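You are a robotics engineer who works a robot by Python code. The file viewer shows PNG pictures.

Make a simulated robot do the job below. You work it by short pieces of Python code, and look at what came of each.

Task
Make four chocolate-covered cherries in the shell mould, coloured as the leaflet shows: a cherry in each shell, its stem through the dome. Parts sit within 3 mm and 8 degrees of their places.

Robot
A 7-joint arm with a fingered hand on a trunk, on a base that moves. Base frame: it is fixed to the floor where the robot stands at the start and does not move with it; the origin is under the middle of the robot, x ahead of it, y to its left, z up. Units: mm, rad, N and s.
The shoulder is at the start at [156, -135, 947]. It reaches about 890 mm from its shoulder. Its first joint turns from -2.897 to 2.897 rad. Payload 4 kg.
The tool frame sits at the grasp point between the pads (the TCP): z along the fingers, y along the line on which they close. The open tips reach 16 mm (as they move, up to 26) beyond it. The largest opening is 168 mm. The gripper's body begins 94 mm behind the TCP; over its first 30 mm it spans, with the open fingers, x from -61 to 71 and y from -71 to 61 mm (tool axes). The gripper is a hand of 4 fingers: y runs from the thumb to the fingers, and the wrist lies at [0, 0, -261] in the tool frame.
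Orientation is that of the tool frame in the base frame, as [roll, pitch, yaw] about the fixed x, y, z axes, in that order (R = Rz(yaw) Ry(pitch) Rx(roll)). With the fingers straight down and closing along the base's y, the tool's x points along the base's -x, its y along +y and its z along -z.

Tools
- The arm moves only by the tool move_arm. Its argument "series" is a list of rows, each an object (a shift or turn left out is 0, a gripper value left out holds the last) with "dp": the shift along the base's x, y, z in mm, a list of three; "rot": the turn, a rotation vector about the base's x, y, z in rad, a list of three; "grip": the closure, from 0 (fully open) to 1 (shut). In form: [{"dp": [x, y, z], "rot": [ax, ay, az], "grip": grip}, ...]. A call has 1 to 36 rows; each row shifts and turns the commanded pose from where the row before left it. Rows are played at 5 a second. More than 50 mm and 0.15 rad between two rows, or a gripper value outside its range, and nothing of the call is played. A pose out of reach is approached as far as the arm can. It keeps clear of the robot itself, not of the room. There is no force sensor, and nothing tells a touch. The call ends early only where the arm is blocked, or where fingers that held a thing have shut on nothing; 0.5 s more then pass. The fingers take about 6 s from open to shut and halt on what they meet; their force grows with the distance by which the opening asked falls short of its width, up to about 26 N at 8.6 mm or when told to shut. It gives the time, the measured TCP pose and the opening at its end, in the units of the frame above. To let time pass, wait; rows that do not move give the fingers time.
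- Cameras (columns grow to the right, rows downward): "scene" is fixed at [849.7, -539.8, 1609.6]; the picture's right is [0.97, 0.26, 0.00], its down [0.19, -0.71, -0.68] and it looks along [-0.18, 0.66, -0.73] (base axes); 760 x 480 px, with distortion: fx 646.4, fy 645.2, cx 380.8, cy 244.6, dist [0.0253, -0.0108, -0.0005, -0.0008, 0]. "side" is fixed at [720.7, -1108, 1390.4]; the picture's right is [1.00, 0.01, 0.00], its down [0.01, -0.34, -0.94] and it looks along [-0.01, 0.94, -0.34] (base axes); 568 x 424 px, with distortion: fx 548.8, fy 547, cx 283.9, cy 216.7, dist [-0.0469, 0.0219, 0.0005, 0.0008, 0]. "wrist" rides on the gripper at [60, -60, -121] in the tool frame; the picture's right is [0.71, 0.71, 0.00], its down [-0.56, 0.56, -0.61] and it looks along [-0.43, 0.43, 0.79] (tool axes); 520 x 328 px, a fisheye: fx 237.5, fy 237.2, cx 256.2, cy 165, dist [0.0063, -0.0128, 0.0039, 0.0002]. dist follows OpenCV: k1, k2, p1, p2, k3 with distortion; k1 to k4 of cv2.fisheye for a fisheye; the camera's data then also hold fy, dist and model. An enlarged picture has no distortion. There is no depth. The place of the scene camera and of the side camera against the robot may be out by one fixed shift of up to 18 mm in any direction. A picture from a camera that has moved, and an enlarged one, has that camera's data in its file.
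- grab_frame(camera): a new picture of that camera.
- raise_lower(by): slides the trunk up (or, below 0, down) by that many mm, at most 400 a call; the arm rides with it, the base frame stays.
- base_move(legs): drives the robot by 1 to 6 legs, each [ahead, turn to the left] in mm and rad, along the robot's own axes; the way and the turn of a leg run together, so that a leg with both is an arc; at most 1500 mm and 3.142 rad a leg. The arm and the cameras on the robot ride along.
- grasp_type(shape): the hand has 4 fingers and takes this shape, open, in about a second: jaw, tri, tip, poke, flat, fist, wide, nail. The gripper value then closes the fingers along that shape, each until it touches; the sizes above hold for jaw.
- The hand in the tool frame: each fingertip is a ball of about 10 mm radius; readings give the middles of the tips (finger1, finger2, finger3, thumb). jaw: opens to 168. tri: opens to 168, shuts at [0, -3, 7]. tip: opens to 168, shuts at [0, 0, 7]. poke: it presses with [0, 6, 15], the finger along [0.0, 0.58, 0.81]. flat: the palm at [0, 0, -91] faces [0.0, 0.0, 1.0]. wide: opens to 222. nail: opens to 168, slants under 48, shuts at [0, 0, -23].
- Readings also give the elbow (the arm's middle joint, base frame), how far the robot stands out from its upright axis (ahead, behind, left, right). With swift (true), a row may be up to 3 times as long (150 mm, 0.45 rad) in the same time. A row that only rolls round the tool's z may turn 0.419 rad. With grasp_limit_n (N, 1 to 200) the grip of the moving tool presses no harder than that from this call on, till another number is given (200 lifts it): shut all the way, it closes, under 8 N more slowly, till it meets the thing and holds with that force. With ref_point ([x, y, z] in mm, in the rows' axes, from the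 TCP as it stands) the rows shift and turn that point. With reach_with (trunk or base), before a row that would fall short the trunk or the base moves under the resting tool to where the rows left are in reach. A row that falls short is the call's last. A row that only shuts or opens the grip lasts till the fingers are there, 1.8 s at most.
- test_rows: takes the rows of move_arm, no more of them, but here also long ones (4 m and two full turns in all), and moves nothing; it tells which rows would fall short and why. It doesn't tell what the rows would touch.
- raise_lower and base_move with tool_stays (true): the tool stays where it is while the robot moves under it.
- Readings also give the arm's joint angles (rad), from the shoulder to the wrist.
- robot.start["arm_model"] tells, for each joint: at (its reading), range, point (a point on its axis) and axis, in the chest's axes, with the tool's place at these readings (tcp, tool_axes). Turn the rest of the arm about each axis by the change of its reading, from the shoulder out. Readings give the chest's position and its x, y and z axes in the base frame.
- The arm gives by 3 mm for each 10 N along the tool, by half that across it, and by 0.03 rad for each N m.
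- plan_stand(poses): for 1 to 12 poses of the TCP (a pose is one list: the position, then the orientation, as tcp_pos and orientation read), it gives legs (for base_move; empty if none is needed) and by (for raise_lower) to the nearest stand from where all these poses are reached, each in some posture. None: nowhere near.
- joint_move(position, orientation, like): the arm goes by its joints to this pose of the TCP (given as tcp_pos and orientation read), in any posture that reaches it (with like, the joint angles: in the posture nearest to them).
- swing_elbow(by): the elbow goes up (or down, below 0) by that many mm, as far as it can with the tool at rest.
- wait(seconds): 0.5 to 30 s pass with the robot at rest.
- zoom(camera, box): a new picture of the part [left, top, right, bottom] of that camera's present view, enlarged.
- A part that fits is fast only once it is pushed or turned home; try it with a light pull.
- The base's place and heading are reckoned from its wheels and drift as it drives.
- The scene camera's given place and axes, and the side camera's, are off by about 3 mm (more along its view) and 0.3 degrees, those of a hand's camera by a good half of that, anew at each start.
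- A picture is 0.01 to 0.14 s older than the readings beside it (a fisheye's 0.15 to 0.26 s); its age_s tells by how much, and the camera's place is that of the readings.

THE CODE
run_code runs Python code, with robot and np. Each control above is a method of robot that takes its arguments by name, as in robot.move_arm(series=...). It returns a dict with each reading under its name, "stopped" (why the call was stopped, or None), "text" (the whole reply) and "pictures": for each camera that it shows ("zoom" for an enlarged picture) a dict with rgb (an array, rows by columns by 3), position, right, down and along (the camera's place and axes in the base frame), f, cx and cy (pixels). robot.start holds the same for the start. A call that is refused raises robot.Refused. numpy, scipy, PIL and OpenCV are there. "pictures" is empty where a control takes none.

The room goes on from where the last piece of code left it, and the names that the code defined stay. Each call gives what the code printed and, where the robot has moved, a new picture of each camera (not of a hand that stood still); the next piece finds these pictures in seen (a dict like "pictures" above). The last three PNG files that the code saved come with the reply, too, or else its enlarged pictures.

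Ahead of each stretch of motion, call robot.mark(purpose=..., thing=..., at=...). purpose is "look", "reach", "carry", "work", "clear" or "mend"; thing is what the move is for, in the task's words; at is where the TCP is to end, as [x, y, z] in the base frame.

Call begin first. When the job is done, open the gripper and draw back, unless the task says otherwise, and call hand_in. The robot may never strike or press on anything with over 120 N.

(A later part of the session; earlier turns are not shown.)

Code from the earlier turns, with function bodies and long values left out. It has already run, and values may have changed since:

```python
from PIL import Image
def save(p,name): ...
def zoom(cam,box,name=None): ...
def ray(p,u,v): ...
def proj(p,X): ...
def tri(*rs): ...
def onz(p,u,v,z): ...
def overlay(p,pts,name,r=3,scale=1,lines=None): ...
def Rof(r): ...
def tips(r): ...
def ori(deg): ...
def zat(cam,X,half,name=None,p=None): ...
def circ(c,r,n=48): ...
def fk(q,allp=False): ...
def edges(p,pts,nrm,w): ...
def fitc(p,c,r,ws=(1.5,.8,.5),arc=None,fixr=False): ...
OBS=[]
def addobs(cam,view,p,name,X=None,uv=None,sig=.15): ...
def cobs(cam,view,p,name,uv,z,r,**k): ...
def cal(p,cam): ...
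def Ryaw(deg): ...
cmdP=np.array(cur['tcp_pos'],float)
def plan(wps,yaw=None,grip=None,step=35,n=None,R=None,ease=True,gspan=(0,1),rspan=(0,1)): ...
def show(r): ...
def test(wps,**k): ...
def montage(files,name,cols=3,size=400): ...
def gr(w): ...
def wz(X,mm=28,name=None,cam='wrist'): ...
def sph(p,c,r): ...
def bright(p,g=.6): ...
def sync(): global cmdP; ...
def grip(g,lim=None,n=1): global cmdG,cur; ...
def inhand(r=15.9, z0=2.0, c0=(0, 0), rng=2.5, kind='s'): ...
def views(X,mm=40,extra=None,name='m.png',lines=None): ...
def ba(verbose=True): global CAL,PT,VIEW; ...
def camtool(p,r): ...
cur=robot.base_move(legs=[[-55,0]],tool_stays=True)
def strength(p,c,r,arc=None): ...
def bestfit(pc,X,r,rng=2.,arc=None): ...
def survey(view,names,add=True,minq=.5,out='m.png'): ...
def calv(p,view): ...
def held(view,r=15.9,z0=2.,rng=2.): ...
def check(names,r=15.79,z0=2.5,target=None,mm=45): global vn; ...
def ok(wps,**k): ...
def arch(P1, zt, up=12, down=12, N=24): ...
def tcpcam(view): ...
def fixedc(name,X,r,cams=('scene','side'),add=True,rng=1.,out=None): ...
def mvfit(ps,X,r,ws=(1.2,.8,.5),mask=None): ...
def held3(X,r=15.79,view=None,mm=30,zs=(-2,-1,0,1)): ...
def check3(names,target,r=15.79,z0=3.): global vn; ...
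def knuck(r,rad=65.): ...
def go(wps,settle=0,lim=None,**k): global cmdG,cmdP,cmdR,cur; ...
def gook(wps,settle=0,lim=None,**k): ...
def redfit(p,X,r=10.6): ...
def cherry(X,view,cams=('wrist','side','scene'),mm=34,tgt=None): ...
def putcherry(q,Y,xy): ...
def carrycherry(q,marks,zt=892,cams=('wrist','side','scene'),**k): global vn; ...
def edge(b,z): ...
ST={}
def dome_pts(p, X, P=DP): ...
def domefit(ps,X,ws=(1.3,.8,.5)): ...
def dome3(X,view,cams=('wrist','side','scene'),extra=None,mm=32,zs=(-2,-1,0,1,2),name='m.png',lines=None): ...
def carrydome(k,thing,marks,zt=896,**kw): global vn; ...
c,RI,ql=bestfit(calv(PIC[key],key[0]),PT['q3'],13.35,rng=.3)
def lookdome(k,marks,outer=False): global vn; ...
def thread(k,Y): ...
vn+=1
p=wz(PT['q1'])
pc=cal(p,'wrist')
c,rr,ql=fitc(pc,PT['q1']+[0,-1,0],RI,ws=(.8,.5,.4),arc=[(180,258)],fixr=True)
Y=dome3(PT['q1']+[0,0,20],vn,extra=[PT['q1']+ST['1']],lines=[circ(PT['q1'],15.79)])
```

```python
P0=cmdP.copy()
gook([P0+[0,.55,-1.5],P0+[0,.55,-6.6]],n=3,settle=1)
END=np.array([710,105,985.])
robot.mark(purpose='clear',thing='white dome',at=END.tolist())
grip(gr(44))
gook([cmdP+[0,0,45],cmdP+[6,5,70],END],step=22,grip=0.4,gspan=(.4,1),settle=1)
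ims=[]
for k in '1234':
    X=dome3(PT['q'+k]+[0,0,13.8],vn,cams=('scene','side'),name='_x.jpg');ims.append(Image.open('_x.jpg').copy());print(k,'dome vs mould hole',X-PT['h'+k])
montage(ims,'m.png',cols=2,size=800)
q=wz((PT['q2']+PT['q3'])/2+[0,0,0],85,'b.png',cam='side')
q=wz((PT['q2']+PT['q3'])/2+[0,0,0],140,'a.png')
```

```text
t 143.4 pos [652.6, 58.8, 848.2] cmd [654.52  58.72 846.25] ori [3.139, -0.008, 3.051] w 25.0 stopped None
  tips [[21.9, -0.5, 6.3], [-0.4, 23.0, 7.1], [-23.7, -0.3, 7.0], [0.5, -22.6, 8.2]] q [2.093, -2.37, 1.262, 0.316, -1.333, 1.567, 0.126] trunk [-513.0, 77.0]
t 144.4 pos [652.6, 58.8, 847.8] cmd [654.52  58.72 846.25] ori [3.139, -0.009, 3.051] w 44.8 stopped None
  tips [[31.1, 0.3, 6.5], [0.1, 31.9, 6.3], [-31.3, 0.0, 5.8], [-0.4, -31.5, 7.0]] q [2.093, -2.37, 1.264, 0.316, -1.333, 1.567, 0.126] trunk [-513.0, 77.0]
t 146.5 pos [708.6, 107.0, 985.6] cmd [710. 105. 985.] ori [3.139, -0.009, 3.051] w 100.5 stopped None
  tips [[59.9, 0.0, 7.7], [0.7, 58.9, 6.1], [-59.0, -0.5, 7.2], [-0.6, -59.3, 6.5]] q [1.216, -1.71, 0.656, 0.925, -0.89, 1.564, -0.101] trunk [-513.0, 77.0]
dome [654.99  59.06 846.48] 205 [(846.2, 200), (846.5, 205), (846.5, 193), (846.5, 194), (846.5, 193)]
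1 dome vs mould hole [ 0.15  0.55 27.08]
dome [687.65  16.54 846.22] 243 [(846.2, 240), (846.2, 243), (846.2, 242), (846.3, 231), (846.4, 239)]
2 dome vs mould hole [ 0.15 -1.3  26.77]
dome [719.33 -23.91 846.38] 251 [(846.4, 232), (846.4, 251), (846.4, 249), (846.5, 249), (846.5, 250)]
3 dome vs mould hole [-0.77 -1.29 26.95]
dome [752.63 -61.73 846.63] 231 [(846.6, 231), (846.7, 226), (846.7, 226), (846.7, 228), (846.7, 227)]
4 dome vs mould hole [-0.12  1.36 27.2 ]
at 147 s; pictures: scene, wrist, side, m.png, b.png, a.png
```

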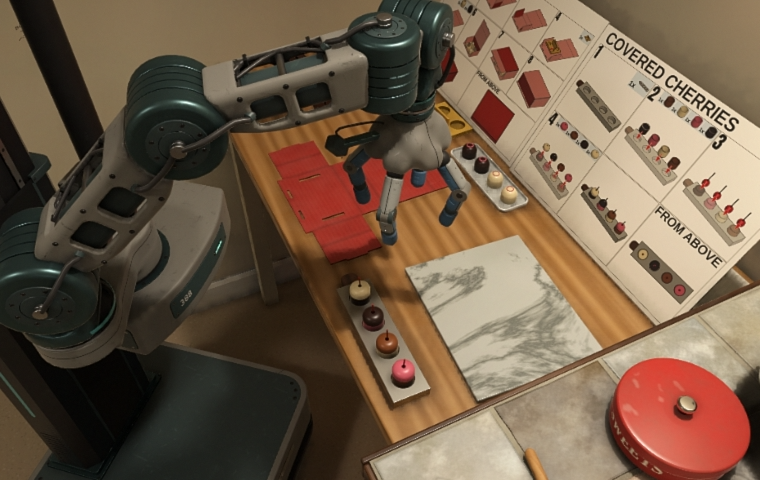

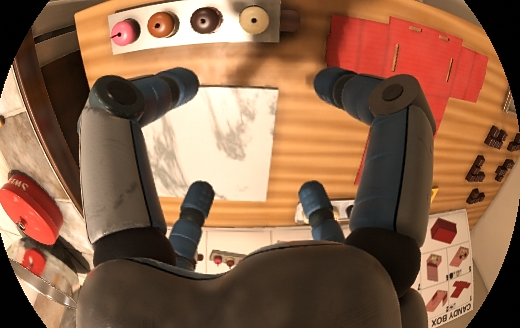

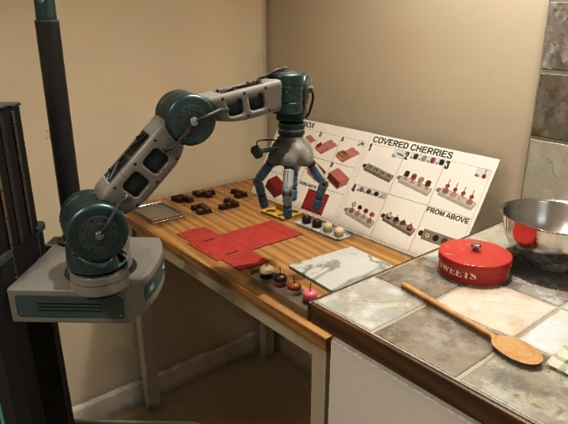

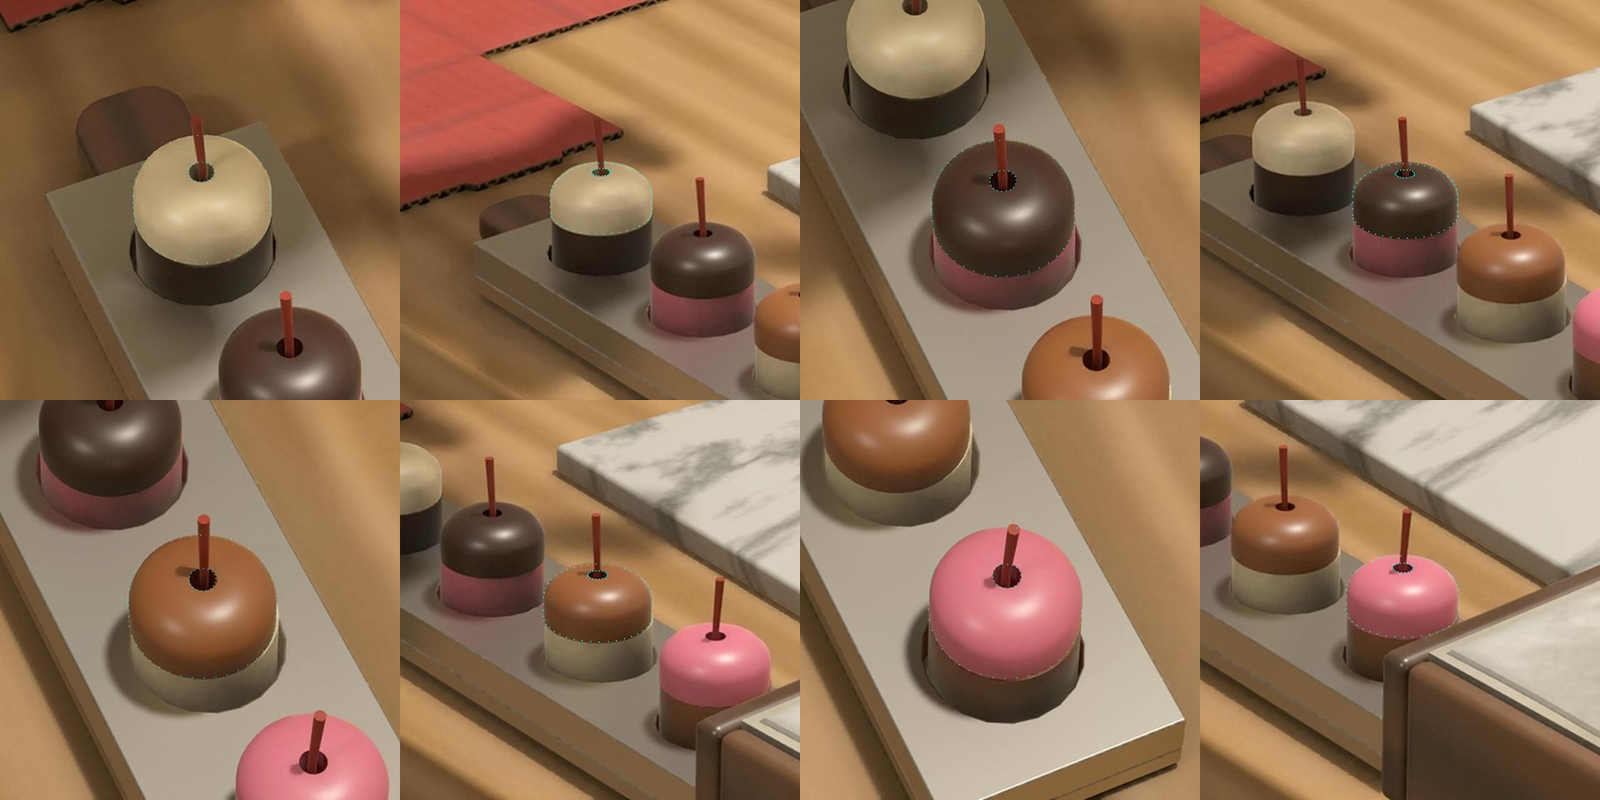

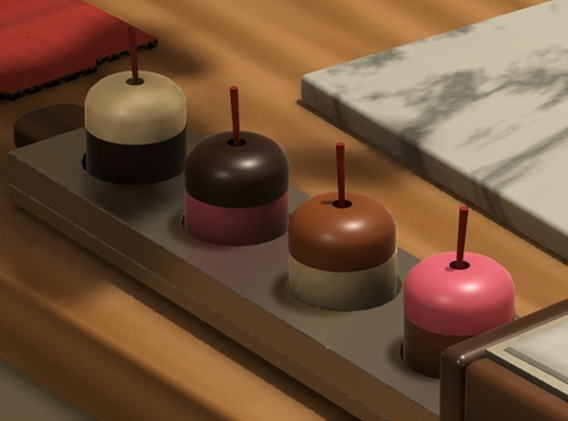

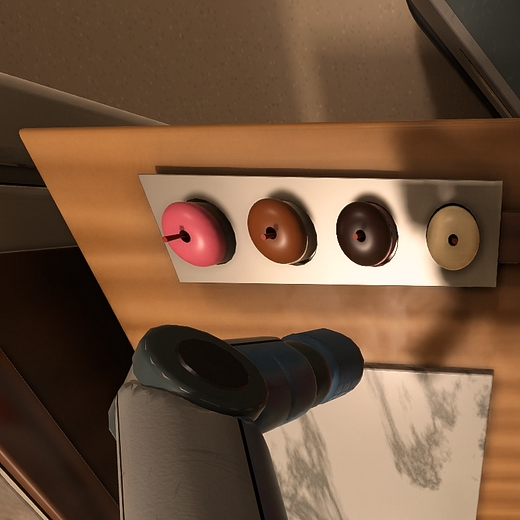

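Request:
hand_in()

```text
Handed in.
```

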